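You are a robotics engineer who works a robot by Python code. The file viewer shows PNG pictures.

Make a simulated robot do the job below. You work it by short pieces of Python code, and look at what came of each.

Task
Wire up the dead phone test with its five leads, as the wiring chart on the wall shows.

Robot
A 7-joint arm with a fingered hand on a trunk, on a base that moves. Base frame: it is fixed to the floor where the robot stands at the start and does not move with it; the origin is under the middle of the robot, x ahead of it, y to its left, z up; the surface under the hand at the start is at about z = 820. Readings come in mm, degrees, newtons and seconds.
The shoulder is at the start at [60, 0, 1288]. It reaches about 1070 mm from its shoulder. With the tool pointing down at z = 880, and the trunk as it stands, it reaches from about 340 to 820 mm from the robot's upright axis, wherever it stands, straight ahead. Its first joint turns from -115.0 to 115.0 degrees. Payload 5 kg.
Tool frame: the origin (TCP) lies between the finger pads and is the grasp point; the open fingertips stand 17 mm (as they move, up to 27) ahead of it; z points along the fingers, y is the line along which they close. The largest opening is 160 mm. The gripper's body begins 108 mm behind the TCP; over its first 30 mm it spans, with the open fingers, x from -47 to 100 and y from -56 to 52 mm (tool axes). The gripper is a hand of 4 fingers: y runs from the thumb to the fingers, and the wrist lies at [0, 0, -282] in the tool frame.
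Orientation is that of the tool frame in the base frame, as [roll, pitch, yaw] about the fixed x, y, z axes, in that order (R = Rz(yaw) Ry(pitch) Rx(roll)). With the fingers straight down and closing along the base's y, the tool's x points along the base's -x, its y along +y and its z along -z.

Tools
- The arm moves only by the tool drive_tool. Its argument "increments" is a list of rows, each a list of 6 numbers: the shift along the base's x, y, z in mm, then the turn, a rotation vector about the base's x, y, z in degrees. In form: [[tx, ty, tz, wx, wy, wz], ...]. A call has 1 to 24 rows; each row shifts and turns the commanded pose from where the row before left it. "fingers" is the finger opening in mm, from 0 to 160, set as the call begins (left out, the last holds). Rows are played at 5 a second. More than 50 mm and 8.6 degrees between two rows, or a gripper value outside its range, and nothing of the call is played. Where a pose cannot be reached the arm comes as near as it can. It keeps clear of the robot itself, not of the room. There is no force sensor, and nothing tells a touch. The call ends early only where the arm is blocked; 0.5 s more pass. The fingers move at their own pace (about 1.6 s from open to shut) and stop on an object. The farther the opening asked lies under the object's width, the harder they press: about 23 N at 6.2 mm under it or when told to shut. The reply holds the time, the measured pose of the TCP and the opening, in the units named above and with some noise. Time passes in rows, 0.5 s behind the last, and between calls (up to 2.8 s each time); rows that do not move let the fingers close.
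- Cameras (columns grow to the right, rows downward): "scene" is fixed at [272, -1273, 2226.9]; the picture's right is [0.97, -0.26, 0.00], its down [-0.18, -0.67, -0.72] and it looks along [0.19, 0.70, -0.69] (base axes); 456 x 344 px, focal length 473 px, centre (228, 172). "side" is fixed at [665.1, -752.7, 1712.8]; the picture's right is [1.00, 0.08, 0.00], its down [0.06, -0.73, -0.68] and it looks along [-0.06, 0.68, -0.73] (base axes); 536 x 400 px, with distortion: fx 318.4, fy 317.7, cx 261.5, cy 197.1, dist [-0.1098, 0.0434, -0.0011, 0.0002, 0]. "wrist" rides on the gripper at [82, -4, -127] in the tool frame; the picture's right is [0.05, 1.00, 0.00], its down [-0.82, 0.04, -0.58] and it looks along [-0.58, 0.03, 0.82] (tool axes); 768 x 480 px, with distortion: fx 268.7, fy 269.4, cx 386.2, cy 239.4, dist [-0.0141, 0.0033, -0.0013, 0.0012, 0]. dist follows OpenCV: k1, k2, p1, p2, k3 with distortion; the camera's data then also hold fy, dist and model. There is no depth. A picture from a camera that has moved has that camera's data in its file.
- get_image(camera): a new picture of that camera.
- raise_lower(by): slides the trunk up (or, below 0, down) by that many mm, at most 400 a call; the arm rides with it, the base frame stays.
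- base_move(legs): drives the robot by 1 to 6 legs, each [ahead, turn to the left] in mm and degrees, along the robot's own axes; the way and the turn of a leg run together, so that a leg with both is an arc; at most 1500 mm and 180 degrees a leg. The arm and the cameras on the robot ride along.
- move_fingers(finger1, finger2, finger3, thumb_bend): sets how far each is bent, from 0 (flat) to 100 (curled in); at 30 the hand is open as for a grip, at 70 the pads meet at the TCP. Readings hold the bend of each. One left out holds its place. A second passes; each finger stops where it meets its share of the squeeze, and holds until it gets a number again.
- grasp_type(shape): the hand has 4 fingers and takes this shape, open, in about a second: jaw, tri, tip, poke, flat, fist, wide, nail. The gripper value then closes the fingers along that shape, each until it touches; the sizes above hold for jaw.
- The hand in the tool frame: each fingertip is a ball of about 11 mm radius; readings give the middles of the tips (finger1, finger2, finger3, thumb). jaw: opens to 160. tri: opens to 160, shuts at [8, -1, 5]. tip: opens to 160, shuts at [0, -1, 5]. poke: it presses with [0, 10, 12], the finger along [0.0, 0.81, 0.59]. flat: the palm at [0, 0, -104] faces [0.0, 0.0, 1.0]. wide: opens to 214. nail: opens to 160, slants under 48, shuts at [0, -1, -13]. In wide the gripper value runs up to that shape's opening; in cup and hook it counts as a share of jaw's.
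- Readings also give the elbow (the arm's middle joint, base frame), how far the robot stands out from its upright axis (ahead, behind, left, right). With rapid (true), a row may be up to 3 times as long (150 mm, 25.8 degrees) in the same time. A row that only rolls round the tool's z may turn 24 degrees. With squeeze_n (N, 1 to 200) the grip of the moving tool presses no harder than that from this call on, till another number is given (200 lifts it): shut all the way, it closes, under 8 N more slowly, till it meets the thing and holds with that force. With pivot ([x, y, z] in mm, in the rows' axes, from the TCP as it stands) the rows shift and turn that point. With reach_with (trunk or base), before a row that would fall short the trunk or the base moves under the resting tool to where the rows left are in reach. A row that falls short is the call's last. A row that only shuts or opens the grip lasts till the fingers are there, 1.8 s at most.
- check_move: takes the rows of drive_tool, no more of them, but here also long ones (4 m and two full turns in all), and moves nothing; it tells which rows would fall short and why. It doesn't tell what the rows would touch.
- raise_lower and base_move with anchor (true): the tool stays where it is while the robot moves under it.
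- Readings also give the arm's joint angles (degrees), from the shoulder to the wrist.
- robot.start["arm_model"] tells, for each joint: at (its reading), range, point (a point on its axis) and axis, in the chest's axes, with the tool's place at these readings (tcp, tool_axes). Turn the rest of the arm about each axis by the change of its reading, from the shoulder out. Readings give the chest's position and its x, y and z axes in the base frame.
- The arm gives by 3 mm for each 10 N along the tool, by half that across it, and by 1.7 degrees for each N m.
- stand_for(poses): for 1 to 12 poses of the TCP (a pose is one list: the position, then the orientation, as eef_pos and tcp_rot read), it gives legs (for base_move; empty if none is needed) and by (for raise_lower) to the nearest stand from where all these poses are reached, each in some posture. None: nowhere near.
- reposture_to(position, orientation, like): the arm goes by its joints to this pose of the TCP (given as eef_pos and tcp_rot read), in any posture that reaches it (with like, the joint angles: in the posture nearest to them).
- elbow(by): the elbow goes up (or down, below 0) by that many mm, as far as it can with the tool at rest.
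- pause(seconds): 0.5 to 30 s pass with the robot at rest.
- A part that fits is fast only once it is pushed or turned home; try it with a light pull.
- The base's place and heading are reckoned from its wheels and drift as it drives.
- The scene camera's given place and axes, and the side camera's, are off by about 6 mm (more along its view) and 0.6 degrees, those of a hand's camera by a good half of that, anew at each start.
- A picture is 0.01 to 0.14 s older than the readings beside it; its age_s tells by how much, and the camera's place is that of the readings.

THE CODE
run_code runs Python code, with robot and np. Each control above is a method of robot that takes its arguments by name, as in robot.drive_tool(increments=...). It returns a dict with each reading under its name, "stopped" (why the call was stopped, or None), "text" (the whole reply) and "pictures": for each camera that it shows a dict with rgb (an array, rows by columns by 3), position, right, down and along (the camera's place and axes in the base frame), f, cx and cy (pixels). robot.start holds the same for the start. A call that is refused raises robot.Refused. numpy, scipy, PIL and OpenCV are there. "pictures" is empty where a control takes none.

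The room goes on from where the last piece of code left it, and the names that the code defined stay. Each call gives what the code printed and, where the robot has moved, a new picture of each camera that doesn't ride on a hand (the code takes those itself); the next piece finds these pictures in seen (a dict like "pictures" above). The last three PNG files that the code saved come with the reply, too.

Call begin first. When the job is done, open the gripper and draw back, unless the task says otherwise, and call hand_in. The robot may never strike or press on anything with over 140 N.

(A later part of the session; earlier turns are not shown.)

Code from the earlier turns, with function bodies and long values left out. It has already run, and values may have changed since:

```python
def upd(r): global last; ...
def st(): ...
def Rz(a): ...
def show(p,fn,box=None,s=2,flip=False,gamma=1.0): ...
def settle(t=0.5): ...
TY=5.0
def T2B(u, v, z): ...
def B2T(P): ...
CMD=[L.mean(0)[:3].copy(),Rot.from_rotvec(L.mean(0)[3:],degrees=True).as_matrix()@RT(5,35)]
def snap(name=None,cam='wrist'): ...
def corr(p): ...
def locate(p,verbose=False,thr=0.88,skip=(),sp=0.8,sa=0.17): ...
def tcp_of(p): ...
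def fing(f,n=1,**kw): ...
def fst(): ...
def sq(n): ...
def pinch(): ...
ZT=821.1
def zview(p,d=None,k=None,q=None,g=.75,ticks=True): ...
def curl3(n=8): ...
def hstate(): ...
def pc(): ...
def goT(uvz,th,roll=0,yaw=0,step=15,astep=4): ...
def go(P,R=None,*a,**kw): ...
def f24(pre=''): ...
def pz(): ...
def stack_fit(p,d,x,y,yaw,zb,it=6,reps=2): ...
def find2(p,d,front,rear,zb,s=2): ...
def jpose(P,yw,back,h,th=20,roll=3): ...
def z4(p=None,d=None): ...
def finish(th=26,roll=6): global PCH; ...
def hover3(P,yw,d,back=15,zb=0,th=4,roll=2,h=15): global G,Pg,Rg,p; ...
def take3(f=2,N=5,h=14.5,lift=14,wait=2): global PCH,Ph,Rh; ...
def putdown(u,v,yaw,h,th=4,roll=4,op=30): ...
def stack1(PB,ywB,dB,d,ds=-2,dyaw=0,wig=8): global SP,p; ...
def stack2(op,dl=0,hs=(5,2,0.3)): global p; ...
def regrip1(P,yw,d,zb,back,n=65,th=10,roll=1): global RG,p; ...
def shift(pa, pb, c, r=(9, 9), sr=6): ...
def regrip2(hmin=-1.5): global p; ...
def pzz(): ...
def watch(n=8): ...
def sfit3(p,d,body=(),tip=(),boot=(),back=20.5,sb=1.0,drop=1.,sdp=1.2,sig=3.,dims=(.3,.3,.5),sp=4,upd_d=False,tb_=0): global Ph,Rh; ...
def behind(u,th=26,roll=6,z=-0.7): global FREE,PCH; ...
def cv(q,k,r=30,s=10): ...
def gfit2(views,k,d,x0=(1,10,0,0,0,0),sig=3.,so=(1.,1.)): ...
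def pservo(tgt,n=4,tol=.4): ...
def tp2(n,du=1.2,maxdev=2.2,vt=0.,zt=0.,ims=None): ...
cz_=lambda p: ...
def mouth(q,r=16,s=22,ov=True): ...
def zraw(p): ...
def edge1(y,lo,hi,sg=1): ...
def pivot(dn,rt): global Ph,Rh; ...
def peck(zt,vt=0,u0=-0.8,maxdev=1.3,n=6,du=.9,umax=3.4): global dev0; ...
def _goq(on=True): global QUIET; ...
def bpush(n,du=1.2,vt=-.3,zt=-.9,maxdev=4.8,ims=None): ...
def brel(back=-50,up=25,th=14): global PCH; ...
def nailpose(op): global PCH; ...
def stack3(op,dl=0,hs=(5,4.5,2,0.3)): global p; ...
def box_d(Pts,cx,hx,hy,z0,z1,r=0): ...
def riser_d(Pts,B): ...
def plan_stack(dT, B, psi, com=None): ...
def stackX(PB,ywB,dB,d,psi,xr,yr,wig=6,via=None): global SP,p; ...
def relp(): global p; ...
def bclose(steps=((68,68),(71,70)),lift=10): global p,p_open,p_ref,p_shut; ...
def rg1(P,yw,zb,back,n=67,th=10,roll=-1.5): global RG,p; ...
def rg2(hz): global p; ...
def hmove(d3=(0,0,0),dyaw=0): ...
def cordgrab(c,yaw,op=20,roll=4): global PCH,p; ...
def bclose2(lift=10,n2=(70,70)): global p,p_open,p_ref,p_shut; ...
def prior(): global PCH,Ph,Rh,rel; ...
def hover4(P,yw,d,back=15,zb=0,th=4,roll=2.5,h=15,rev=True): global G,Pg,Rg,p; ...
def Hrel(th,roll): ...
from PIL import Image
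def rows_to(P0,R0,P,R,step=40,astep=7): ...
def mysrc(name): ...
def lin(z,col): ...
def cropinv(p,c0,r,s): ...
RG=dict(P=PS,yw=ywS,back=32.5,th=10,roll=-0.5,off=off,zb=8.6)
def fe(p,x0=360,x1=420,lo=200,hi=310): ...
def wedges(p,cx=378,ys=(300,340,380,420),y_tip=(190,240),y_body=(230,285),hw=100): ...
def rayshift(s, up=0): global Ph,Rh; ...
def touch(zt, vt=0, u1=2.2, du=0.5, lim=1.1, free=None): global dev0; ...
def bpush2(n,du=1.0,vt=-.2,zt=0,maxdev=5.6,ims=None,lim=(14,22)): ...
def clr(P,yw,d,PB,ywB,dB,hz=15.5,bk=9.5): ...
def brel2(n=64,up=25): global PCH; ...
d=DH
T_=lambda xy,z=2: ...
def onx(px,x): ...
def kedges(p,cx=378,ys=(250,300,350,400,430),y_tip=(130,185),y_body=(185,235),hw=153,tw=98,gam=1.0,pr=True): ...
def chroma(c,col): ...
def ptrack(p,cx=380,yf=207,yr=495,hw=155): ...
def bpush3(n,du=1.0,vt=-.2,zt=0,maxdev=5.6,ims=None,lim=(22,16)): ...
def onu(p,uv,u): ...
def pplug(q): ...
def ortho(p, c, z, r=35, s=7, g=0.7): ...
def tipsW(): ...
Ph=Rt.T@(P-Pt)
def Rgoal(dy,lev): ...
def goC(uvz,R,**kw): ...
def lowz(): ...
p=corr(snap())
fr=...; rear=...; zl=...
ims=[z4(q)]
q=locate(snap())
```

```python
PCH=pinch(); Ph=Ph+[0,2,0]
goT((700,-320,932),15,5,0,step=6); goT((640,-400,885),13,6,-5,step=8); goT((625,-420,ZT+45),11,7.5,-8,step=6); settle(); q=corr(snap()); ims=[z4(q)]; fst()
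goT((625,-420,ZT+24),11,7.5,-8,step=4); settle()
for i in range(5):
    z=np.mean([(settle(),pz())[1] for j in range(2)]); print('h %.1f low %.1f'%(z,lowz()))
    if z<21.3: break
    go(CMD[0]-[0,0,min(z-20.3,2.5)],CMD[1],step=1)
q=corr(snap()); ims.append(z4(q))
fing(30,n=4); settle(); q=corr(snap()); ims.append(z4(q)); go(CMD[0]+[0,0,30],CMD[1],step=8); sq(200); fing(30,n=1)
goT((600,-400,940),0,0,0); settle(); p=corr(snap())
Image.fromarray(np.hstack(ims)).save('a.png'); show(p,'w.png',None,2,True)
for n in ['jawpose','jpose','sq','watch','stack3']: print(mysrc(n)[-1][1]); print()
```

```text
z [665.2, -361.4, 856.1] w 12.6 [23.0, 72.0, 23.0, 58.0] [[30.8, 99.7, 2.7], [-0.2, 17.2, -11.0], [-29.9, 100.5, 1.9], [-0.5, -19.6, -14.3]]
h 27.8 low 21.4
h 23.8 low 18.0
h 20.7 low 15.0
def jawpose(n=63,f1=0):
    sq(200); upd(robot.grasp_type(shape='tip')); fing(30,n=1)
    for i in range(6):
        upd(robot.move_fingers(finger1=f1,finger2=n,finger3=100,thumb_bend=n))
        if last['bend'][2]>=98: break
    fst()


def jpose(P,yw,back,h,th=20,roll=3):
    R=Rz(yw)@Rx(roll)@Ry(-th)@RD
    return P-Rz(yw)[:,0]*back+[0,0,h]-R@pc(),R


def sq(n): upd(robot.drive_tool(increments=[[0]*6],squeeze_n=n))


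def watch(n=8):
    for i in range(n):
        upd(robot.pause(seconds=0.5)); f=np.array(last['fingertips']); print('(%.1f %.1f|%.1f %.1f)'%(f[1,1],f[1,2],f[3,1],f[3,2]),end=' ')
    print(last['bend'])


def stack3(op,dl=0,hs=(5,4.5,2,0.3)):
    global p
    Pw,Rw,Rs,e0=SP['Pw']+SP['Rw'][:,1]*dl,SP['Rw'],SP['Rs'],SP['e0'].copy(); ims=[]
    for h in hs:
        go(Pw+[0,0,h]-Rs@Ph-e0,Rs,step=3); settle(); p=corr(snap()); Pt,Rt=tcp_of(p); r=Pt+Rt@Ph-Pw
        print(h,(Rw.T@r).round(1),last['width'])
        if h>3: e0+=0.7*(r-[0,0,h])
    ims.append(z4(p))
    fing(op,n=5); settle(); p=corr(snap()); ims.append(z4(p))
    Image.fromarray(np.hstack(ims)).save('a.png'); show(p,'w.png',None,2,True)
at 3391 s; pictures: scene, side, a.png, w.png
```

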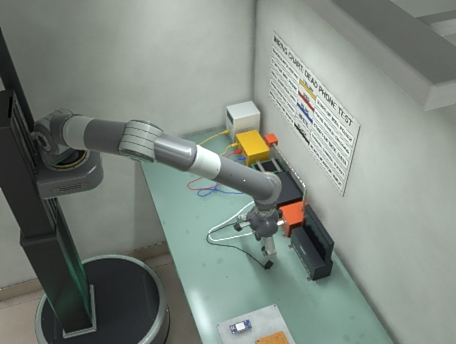

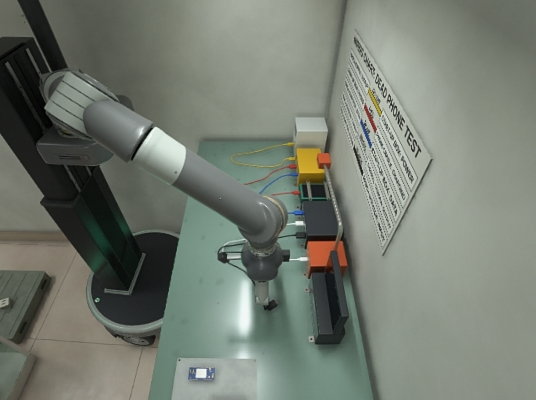

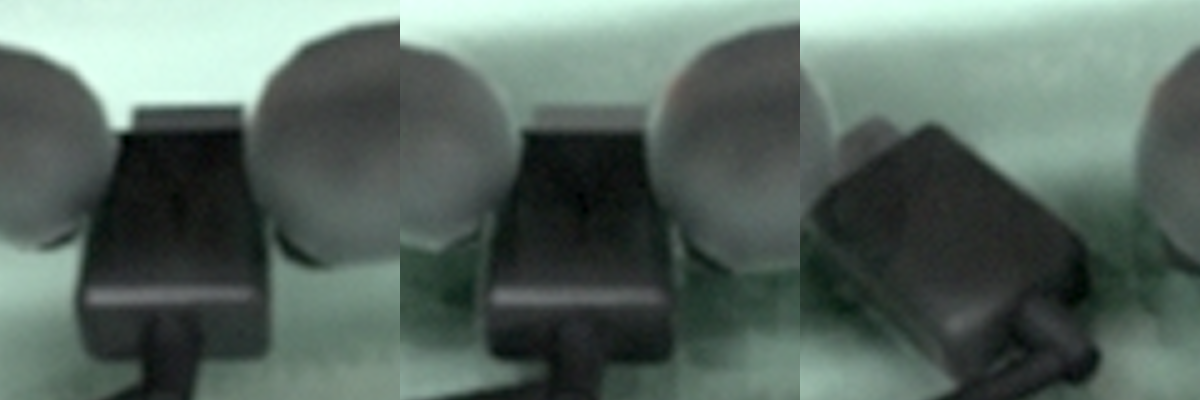

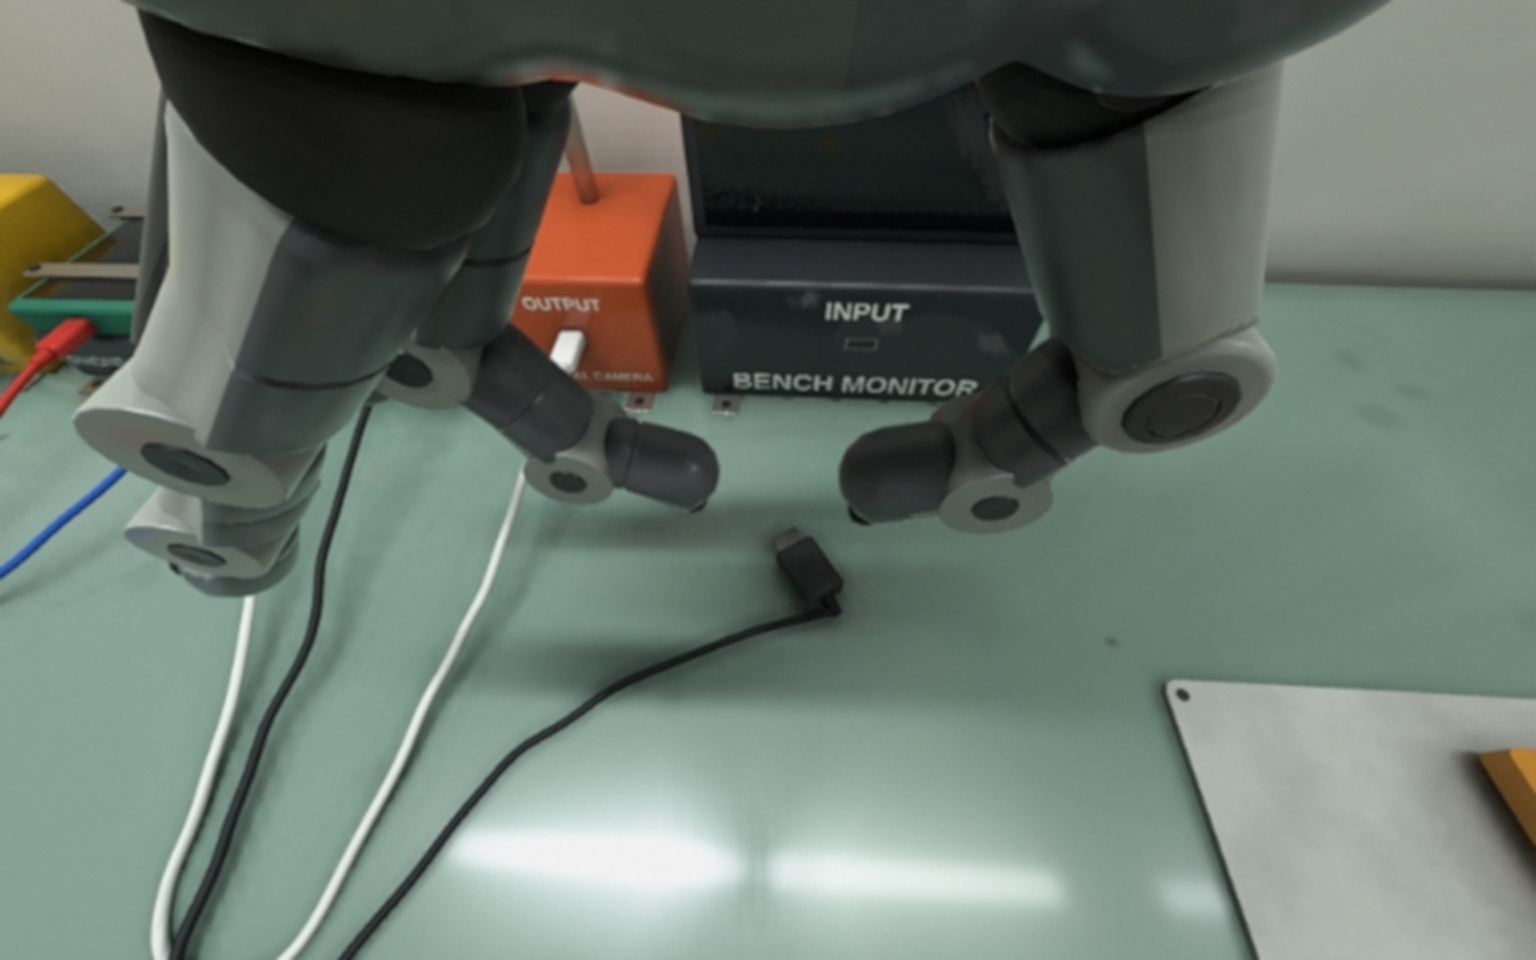

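```python
ZC=np.array([378,240])
P,yw=find2(p,d,(793,547),(825,587),0); print(np.round(B2T(P),1),yw-TY)
regrip1(P,yw,d,0,19.5,n=62,th=12,roll=3.3); curl3(4); upd(robot.move_fingers(finger2=62,thumb_bend=62)); f24(); print(pzz(),lowz())
p=corr(snap()); show(p,'w.png',None,2,True)
```

```text
click [ 676.9 -348.   832.1] 42.4 len 24.5
plug [ 677.2  -347.71  826.4 ] yaw 40.4 e 3.5
[ 644.3 -405.4  826.4] 35.40419310113224
  z [635.1, -344.7, 970.8] w 144.1 [0.0, 62.0, 99.0, 62.0] [[30.4, 125.9, -16.3], [-0.3, 27.0, 5.5], [-29.8, -26.0, -51.0], [0.6, -28.9, 3.6]]
[-2.27 -0.47  0.  ] -0.8846330915263962 3.282141373458201 off [0.48 1.12 2.62]
t 3409.2 pos [663.3, -359.4, 850.5] rot [176.0, 11.6, -140.0] w 144.1 J [56.4, 82.2, 45.5, 57.5, -59.2, 65.5, -167.8] elb [295.9, -307.6, 1309.4] chest [0.8, -1.1, 1284.0]
curl3 1  z [663.4, -359.4, 850.5] w 144.1 [0.0, 62.0, 100.0, 62.0] [[30.4, 125.9, -16.3], [-0.3, 27.0, 5.5], [-29.8, -25.1, -52.7], [0.6, -28.9, 3.6]]
 3410.9 [0.0, 62.0, 100.0, 62.0] [-0.3 27.   5.5] [  0.6 -28.9   3.6] gap 31.9
24.927044704050104 23.786686085948645
at 3411 s; pictures: scene, side, b.png, w.png
```

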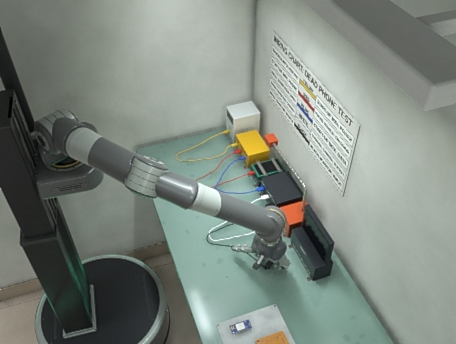

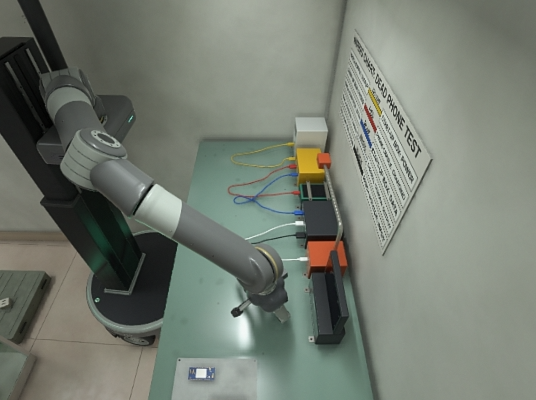

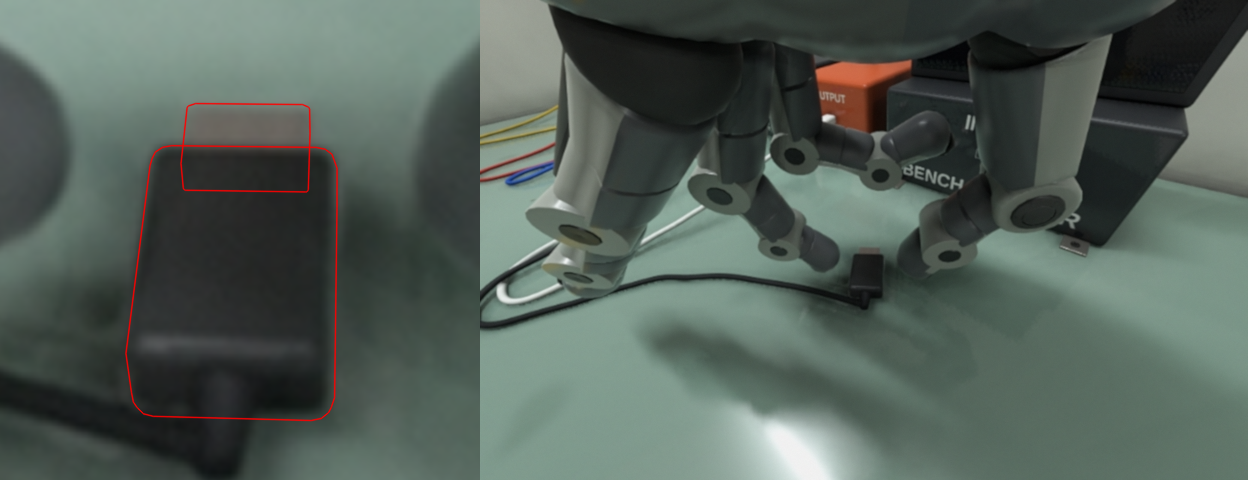

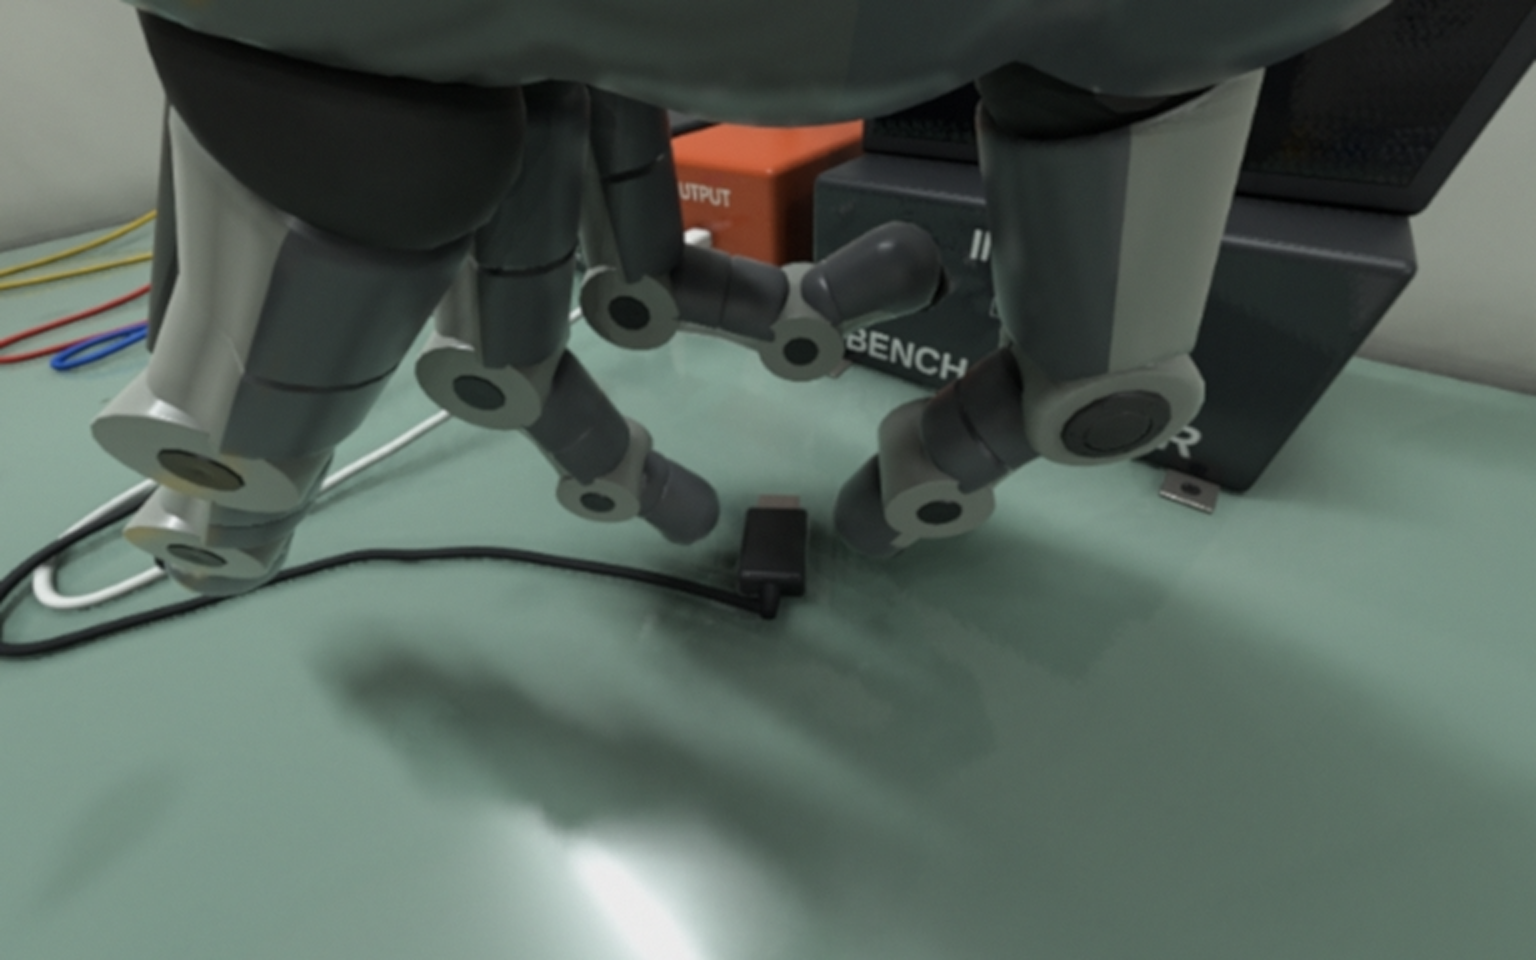

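```python
upd(robot.move_fingers(finger2=63,thumb_bend=63)); RG['roll']=2.7; RG['yw']-=1.0
Pg,Rg=jpose(RG['P'],RG['yw'],RG['back'],12,RG['th'],RG['roll']); go(Pg-RG['off'],Rg,step=3); settle(); r=relp()
go(CMD[0]-Rz(RG['yw'])@np.array([np.clip(r[0]+RG['back'],-2.5,2.5),np.clip(r[1],-2.5,2.5),2]),Rg,step=2); settle()
zl=99
for i in range(9):
    z=np.mean([(settle(),pzz())[1] for j in range(2)]); p=corr(snap()); Pt,Rt=tcp_of(p); print('pzz %.1f cam %.1f cmd %.1f'%(z,(Pt+Rt@pc())[2]-ZT,(CMD[0]+CMD[1]@pc())[2]-ZT))
    if z<11.6 or (z<13.5 and zl-z<.25): break
    zl=z; go(CMD[0]-[0,0,min(max((z-11.5)*.6,.8),2.0)],Rg,step=1)
relp(); f24(); st(); Image.fromarray(zview(p,g=.6)).save('a.png')
```

```text
pinch rel shoulder [-20.5   0.5  13.5]
pzz 15.6 cam 15.3 cmd 12.7
pzz 14.9 cam 15.3 cmd 10.8
go err [ 1.48 -0.17  7.15] [-0.19  0.47  0.68]
pzz 14.4 cam 15.5 cmd 8.3
go err [1.08 2.53 5.92] [-0.04  0.59  0.82]
pzz 14.8 cam 13.1 cmd 7.3
go err [ 3.38 -2.67 11.8 ] [-0.81 -0.02  0.72]
pzz 14.3 cam 15.2 cmd 5.1
go err [1.28 1.33 7.91] [-0.35  0.34  0.84]
pzz 14.3 cam 11.6 cmd 3.2
go err [ 3.88 -2.17 13.37] [-0.78 -0.38  0.78]
pzz 13.9 cam 14.6 cmd 2.2
go err [ 1.78  0.53 11.81] [-0.53 -0.06  0.86]
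pzz 14.5 cam 14.5 cmd 0.9
go err [ 5.68 -2.47 15.4 ] [-1.13 -0.4   0.62]
pzz 13.3 cam 13.4 cmd -0.7
go err [ 2.68  0.73 14.5 ] [-0.61 -0.12  0.64]
pinch rel shoulder [-17.8  -3.2   9. ]
 3431.6 [0.0, 64.0, 100.0, 60.0] [-0.2 23.9  5.5] [  0.1 -28.    0.7] gap 28.1
t 3431.6 pos [661.9, -360.9, 838.3] rot [177.8, 11.7, -141.3] w 142.8 J [56.9, 82.5, 44.7, 59.3, -59.3, 61.2, -163.8] elb [295.4, -309.0, 1306.7] chest [-2.9, 1.1, 1282.0]
at 3432 s; pictures: scene, side, a.png
```

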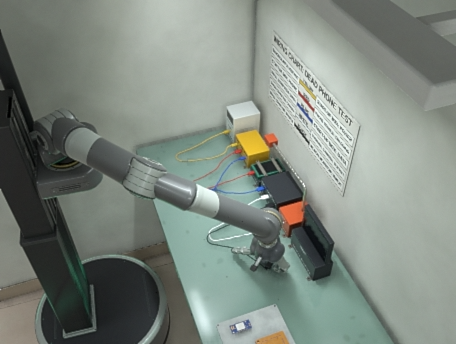

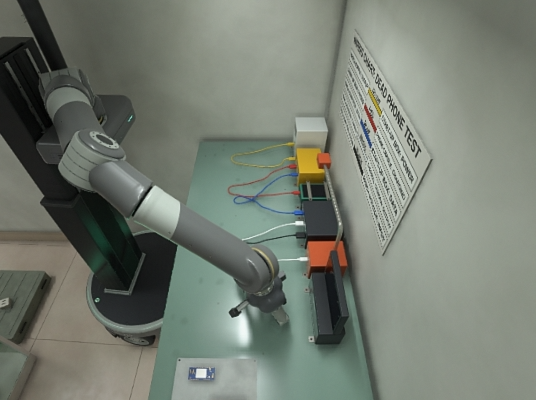

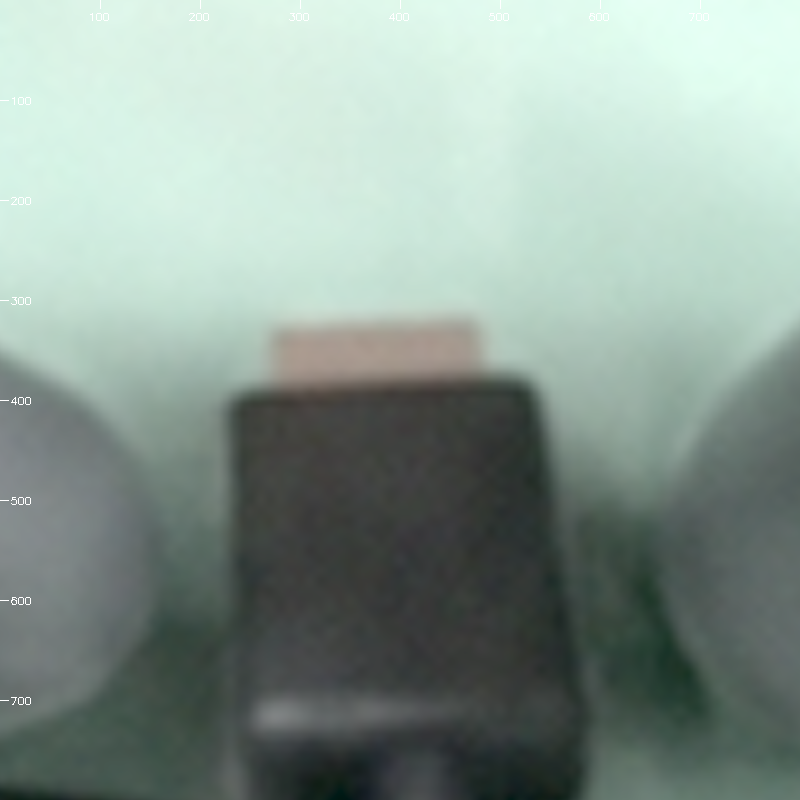

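```python
go(CMD[0]+[0,0,17],CMD[1],step=4); settle(); upd(robot.move_fingers(finger2=63,thumb_bend=63)); print(pzz()); relp(); f24(); st()
ZC=np.array([378,225]); Image.fromarray(zview(p,g=.6)).save('a.png'); show(p,'w.png',(230,130,530,310),5,True,gamma=.7)
```

```text
16.75736614249604
pinch rel shoulder [-18.    0.4  13.4]
 3434.5 [0.0, 63.0, 100.0, 63.0] [ 0.2 24.9  6.3] [  0.3 -27.3   4.3] gap 28.2
t 3434.5 pos [659.2, -361.0, 843.1] rot [176.4, 11.7, -141.5] w 142.1 J [57.3, 81.9, 45.7, 59.5, -59.8, 63.5, -164.6] elb [292.4, -311.4, 1306.6] chest [0.9, 0.6, 1280.2]
at 3435 s; pictures: scene, side, a.png, w.png
```

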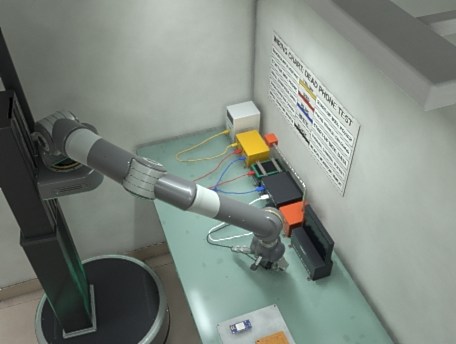

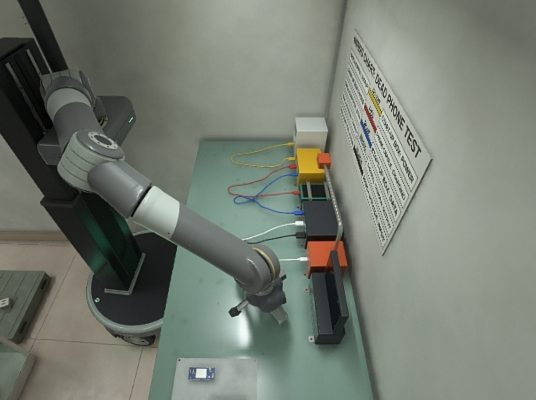

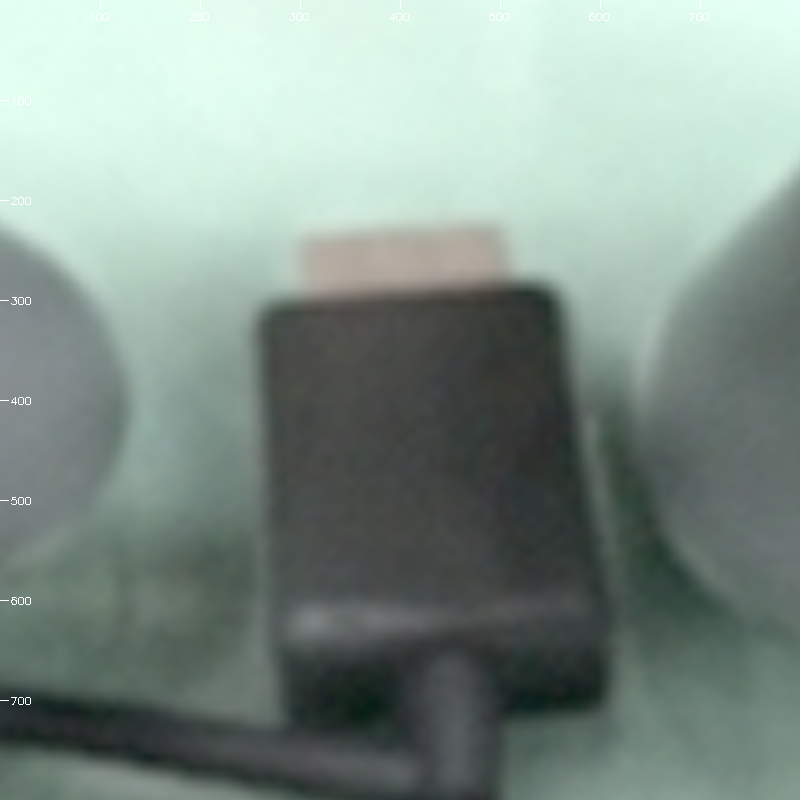

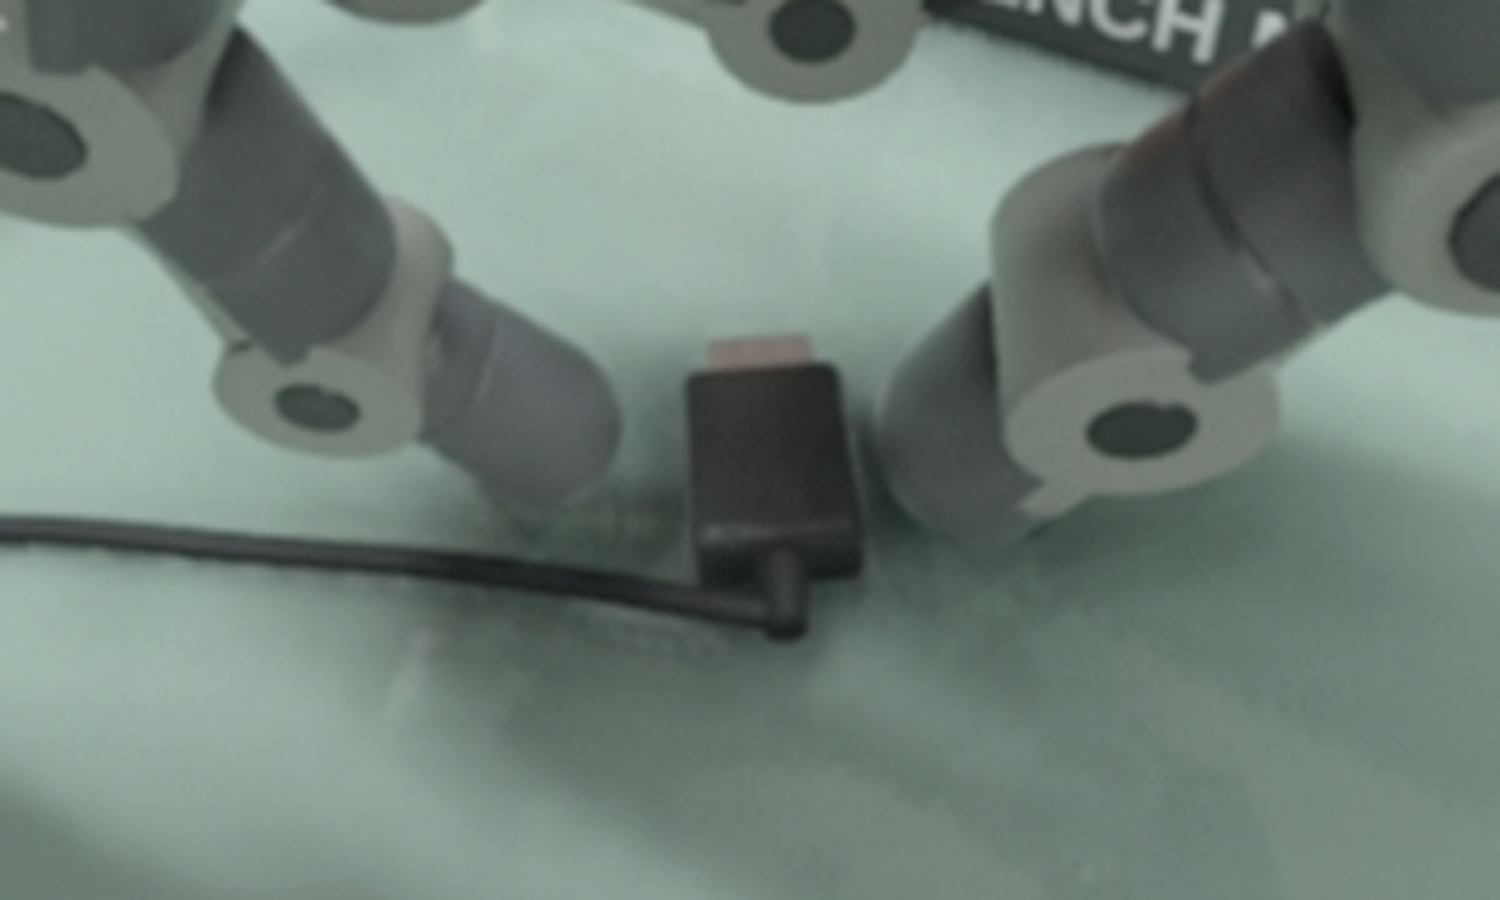

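```python
go(CMD[0]+[0,0,3],CMD[1],step=2); settle(); p=corr(snap())
P2,yw2,e=stack_fit(p,d,RG['P'][0],RG['P'][1],RG['yw']+2,0); print(P2-RG['P'],yw2-RG['yw'],e); RG.update(P=P2,yw=yw2,roll=-.6)
RG['off']=tcp_of(p)[0]-CMD[0]; print(RG['off'])
Pg,Rg=jpose(RG['P'],RG['yw']-.7,RG['back'],12.5,RG['th'],RG['roll']); go(Pg-RG['off'],Rg,step=2,astep=2); settle(); r=relp()
go(CMD[0]-Rz(RG['yw'])@np.array([np.clip(r[0]+RG['back'],-2,2),np.clip(r[1],-2,2),1]),Rg,step=1); settle()
o0=None
for i in range(6):
    z=np.mean([(settle(),pzz())[1] for j in range(2)]); c_=(CMD[0]+CMD[1]@pc())[2]-ZT; print('pzz %.1f cmd %.1f'%(z,c_))
    if o0 is None: o0=z-c_
    if z<13.2 or z-c_-o0>1.8: break
    go(CMD[0]-[0,0,min(max((z-13)*.6,.8),1.5)],Rg,step=1)
relp(); f24(); st()
P2,yw2,e=stack_fit(p,d,RG['P'][0],RG['P'][1],RG['yw'],0); Pt,Rt=tcp_of(p); Rh=Rt.T@Rz(yw2); Ph=Rt.T@(P2-Pt); hstate()
Image.fromarray(np.hstack([zview(p,g=.6),zview(p,d,g=.6)])).save('a.png')
```

```text
[0.67 0.72 0.  ] 5.7199626781137525 3.2077235431776474
[0.61 2.34 2.81]
go err [1.94 2.83 5.58] [0.23 0.91 0.4 ]
pinch rel shoulder [-19.8  -0.9  13.8]
pzz 18.0 cmd 14.0
pzz 17.2 cmd 12.5
pzz 14.9 cmd 11.0
pzz 13.1 cmd 9.9
pinch rel shoulder [-19.7   0.4   8.1]
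 3444.4 [0.0, 63.0, 100.0, 63.0] [ 0.2 24.9  6.3] [  0.3 -27.3   4.3] gap 28.2
t 3444.4 pos [660.8, -360.8, 839.4] rot [179.8, 11.5, -136.1] w 142.1 J [58.0, 81.2, 45.5, 62.3, -61.1, 59.6, -166.1] elb [286.4, -313.0, 1310.2] chest [0.9, 0.6, 1280.2]
shoulder rel pinch [19.46 -0.97 -8.07] hand tilt,roll,yaw rel plug [11.44  0.33 -0.95]
at 3444 s; pictures: scene, side, a.png
```

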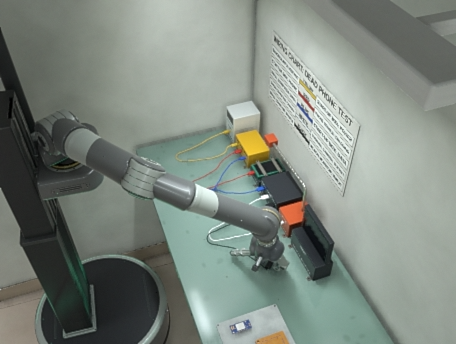

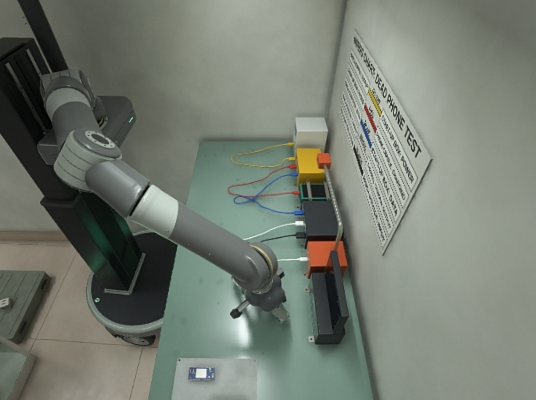

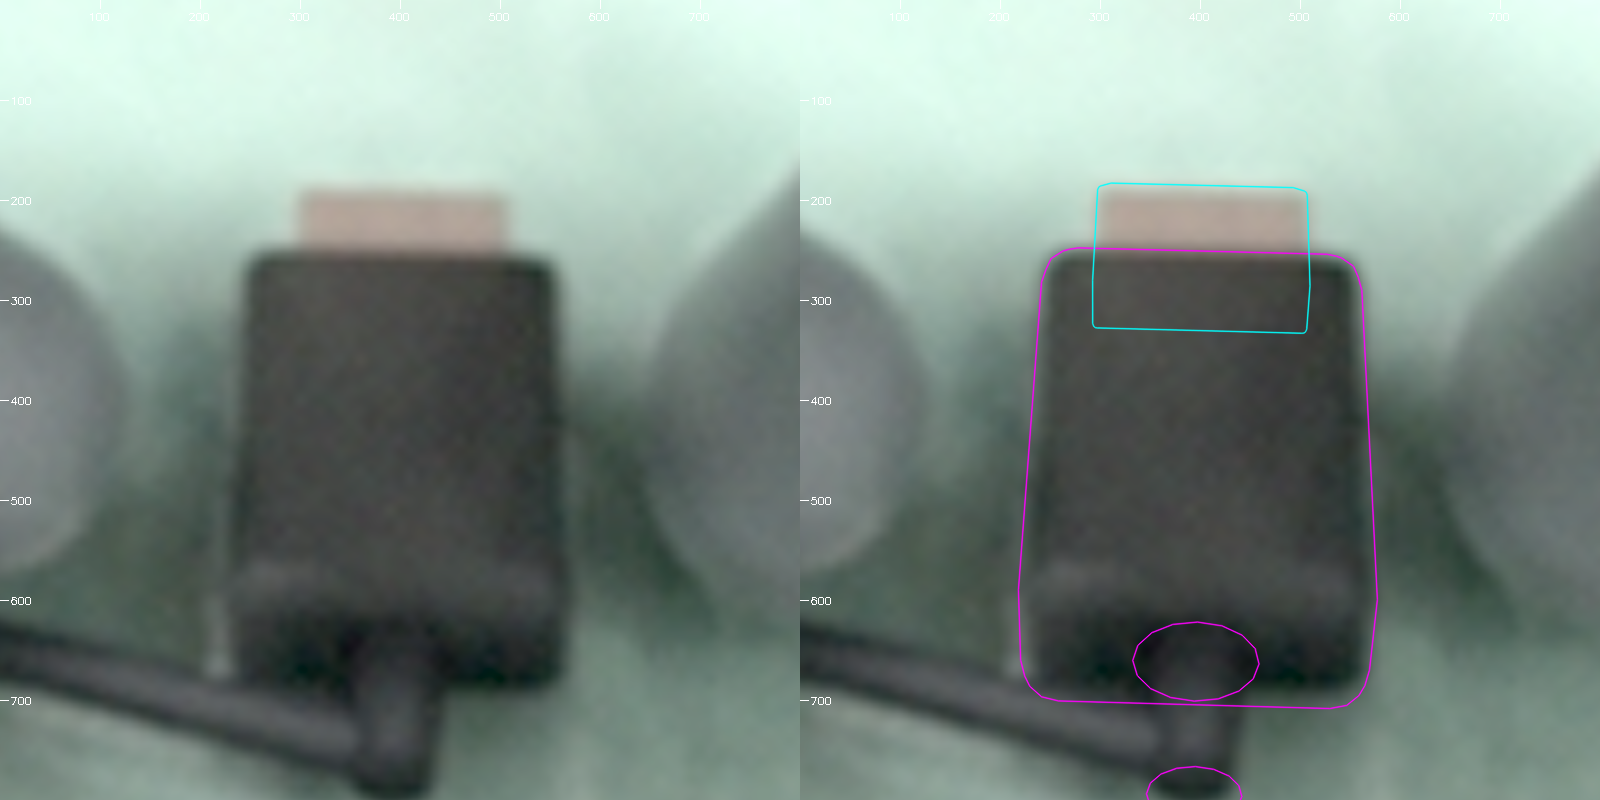

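```python
go(CMD[0]-[0,0,.7],CMD[1],step=.7); settle(); print(pzz()); p_open=corr(snap()); ims=[z4(p_open)]
sq(10); f24()
for n in (65,66,68):
    upd(robot.move_fingers(finger2=n,thumb_bend=n)); f24(str(n)); watch(2); p=corr(snap()); ims.append(z4(p)); print(pzz())
Image.fromarray(np.hstack(ims)).save('a.png')
```

```text
14.0595878906704
 3446.3 [0.0, 63.0, 100.0, 61.0] [ 0.1 24.1  4.6] [ -0.1 -29.6   3.8] gap 29.7
65 3447.6 [0.0, 65.0, 100.0, 64.0] [-0.3 20.4  5.9] [  0.  -21.9   2.9] gap 18.4
(19.2 6.7|-22.2 4.8) (20.4 5.7|-23.9 3.6) [0.0, 65.0, 100.0, 64.0]
13.042390378689788
66 3450.2 [0.0, 65.0, 100.0, 66.0] [ 0.2 20.1  7.3] [  0.2 -19.8   3.2] gap 16.1
(17.1 6.2|-23.4 4.1) (20.2 6.4|-20.3 5.3) [0.0, 65.0, 100.0, 67.0]
13.167124445176682
68 3452.1 [0.0, 64.0, 100.0, 68.0] [ 0.1 20.2  8.2] [ -0.6 -17.3   3.9] gap 13.8
(20.2 8.2|-17.3 3.9) (20.2 8.2|-17.3 3.9) [0.0, 64.0, 100.0, 68.0]
12.925496761774866
at 3453 s; pictures: scene, side, a.png
```

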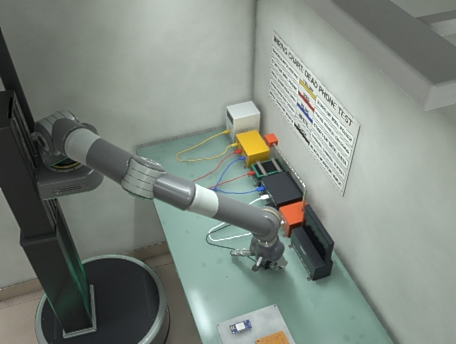

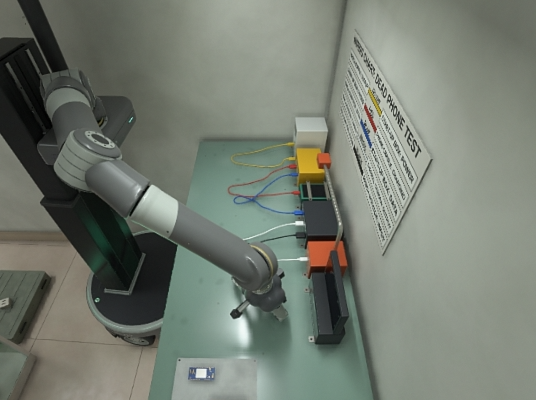

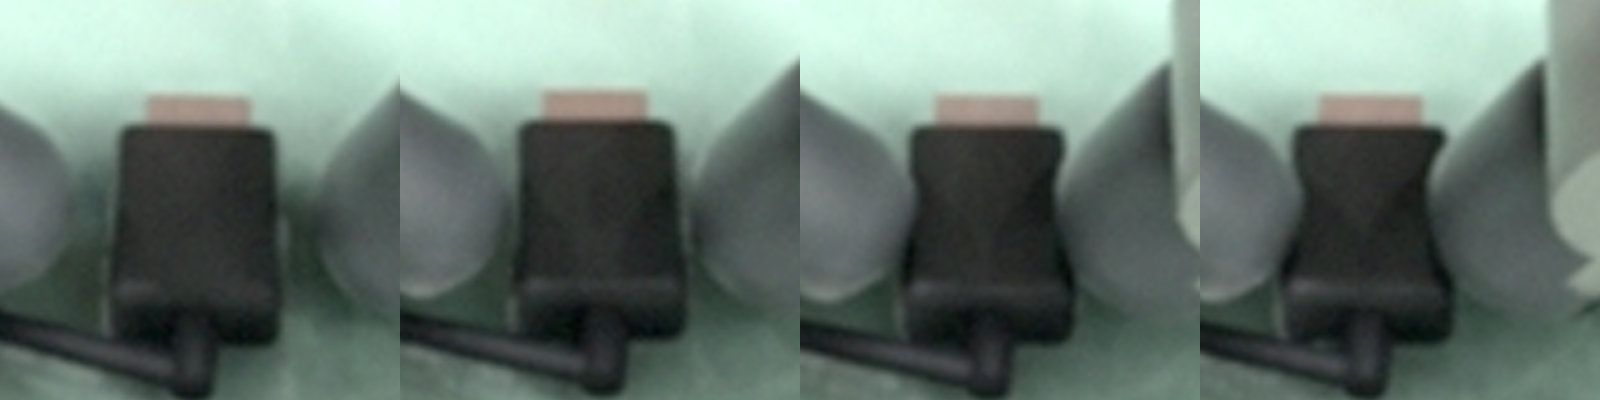

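```python
ims=[z4(p)]
go(CMD[0]+[0,0,4],CMD[1],step=.8); settle(); p=corr(snap()); ims.append(z4(p)); f24(); print(pzz())
go(CMD[0]+[0,0,4],CMD[1],step=1); settle(); p=corr(snap()); ims.append(z4(p)); watch(8); print(pzz())
p=corr(snap()); ims.append(z4(p))
Image.fromarray(np.hstack(ims)).save('a.png'); Image.fromarray(zview(p,g=.6)).save('b.png')
```

```text
3455.2 [0.0, 67.0, 100.0, 67.0] [-0.1 15.6  7.5] [  0.1 -22.3   6.6] gap 13.9
15.083534568622554
(16.0 6.5|-12.9 3.1) (14.9 5.7|-18.7 4.1) (14.9 5.7|-17.7 4.3) (14.9 5.7|-17.7 4.3) (14.9 5.7|-17.7 4.3) (14.9 5.7|-17.7 4.3) (14.9 5.7|-17.7 4.3) (14.9 5.7|-17.7 4.3) [0.0, 68.0, 100.0, 68.0]
20.06881687390228
at 3461 s; pictures: scene, side, a.png, b.png
```

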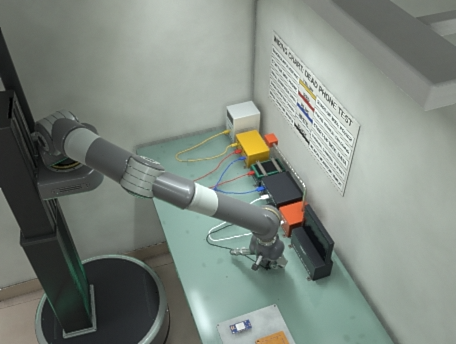

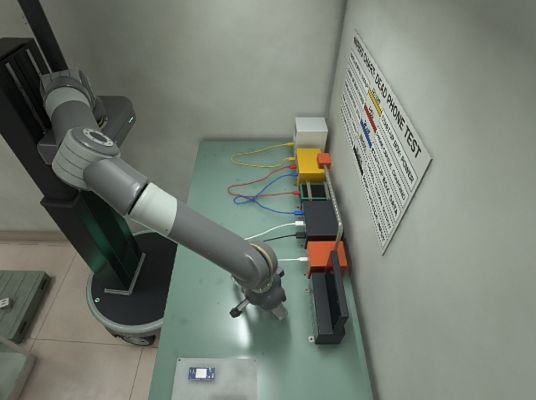

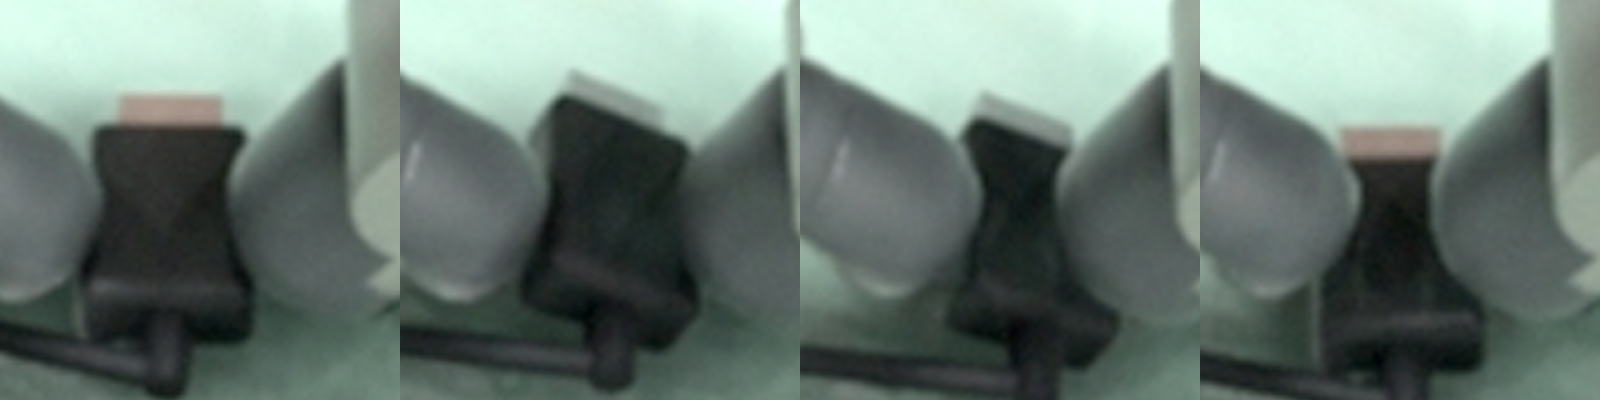

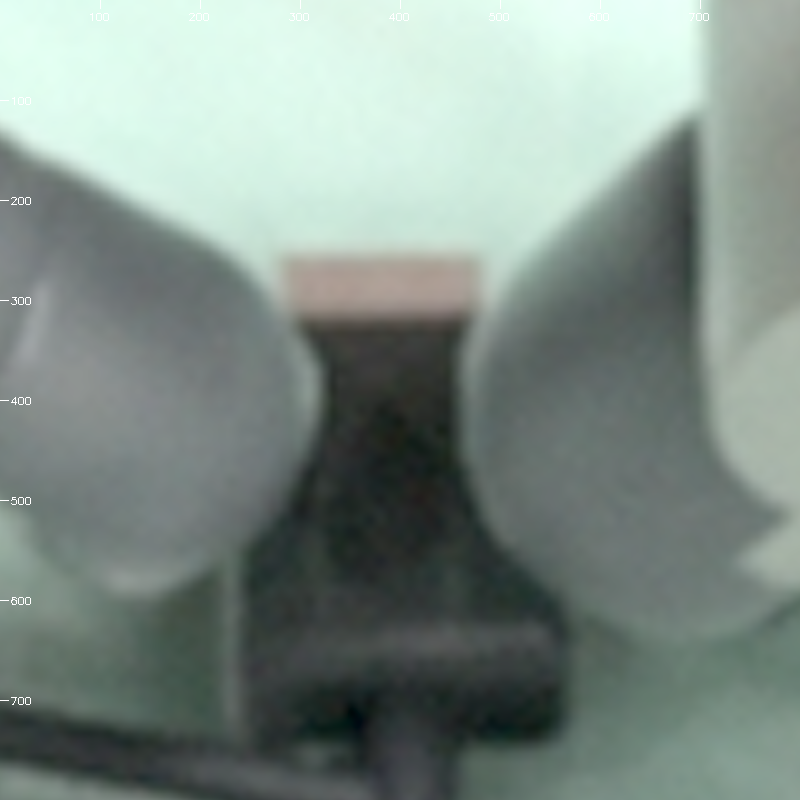

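```python
sq(200); upd(robot.move_fingers(finger2=63,thumb_bend=63)); settle(); p=corr(snap())
P2,yw2,e=stack_fit(p,d,RG['P'][0],RG['P'][1],RG['yw'],0); print(np.round(B2T(P2),1),yw2-TY,e); RG.update(P=P2,yw=yw2)
off=tcp_of(p)[0]-CMD[0]; Hn=P2-Rz(yw2)[:,0]*38.9
def cage(yw,h): 
    Pg,Rg=jpose(Hn+Rz(yw)[:,0]*38.9,yw,14,h,12,-.6); go(Pg-off,Rg,step=2,astep=2); settle()
cage(yw2-2,15); cage(yw2-2,9.3); print(pzz()); upd(robot.move_fingers(finger2=64,thumb_bend=64))
c0=np.array(B2T(Hn))[:2]+[15,0]; ims=[ortho(corr(snap()),c0,ZT+8,r=50,s=4)]
for a in (14,28,42):
    cage(yw2-a,9.3); p=corr(snap()); print(pzz())
ims.append(ortho(p,c0,ZT+8,r=50,s=4))
upd(robot.move_fingers(finger2=61,thumb_bend=61)); p=corr(snap()); ims.append(ortho(p,c0,ZT+8,r=50,s=4))
go(CMD[0]+[0,0,40],CMD[1],step=8); settle(); p=corr(snap()); ims.append(ortho(p,c0,ZT+8,r=50,s=4))
Image.fromarray(np.hstack(ims)).save('a.png'); show(p,'w.png',None,2,True)
```

```text
[ 640.8 -403.5  826.4] 43.416093652645515 2.90269332815937
15.723163726686721
15.556616152961851
14.259953184998949
17.146365760722233
at 3476 s; pictures: scene, side, a.png, w.png
```

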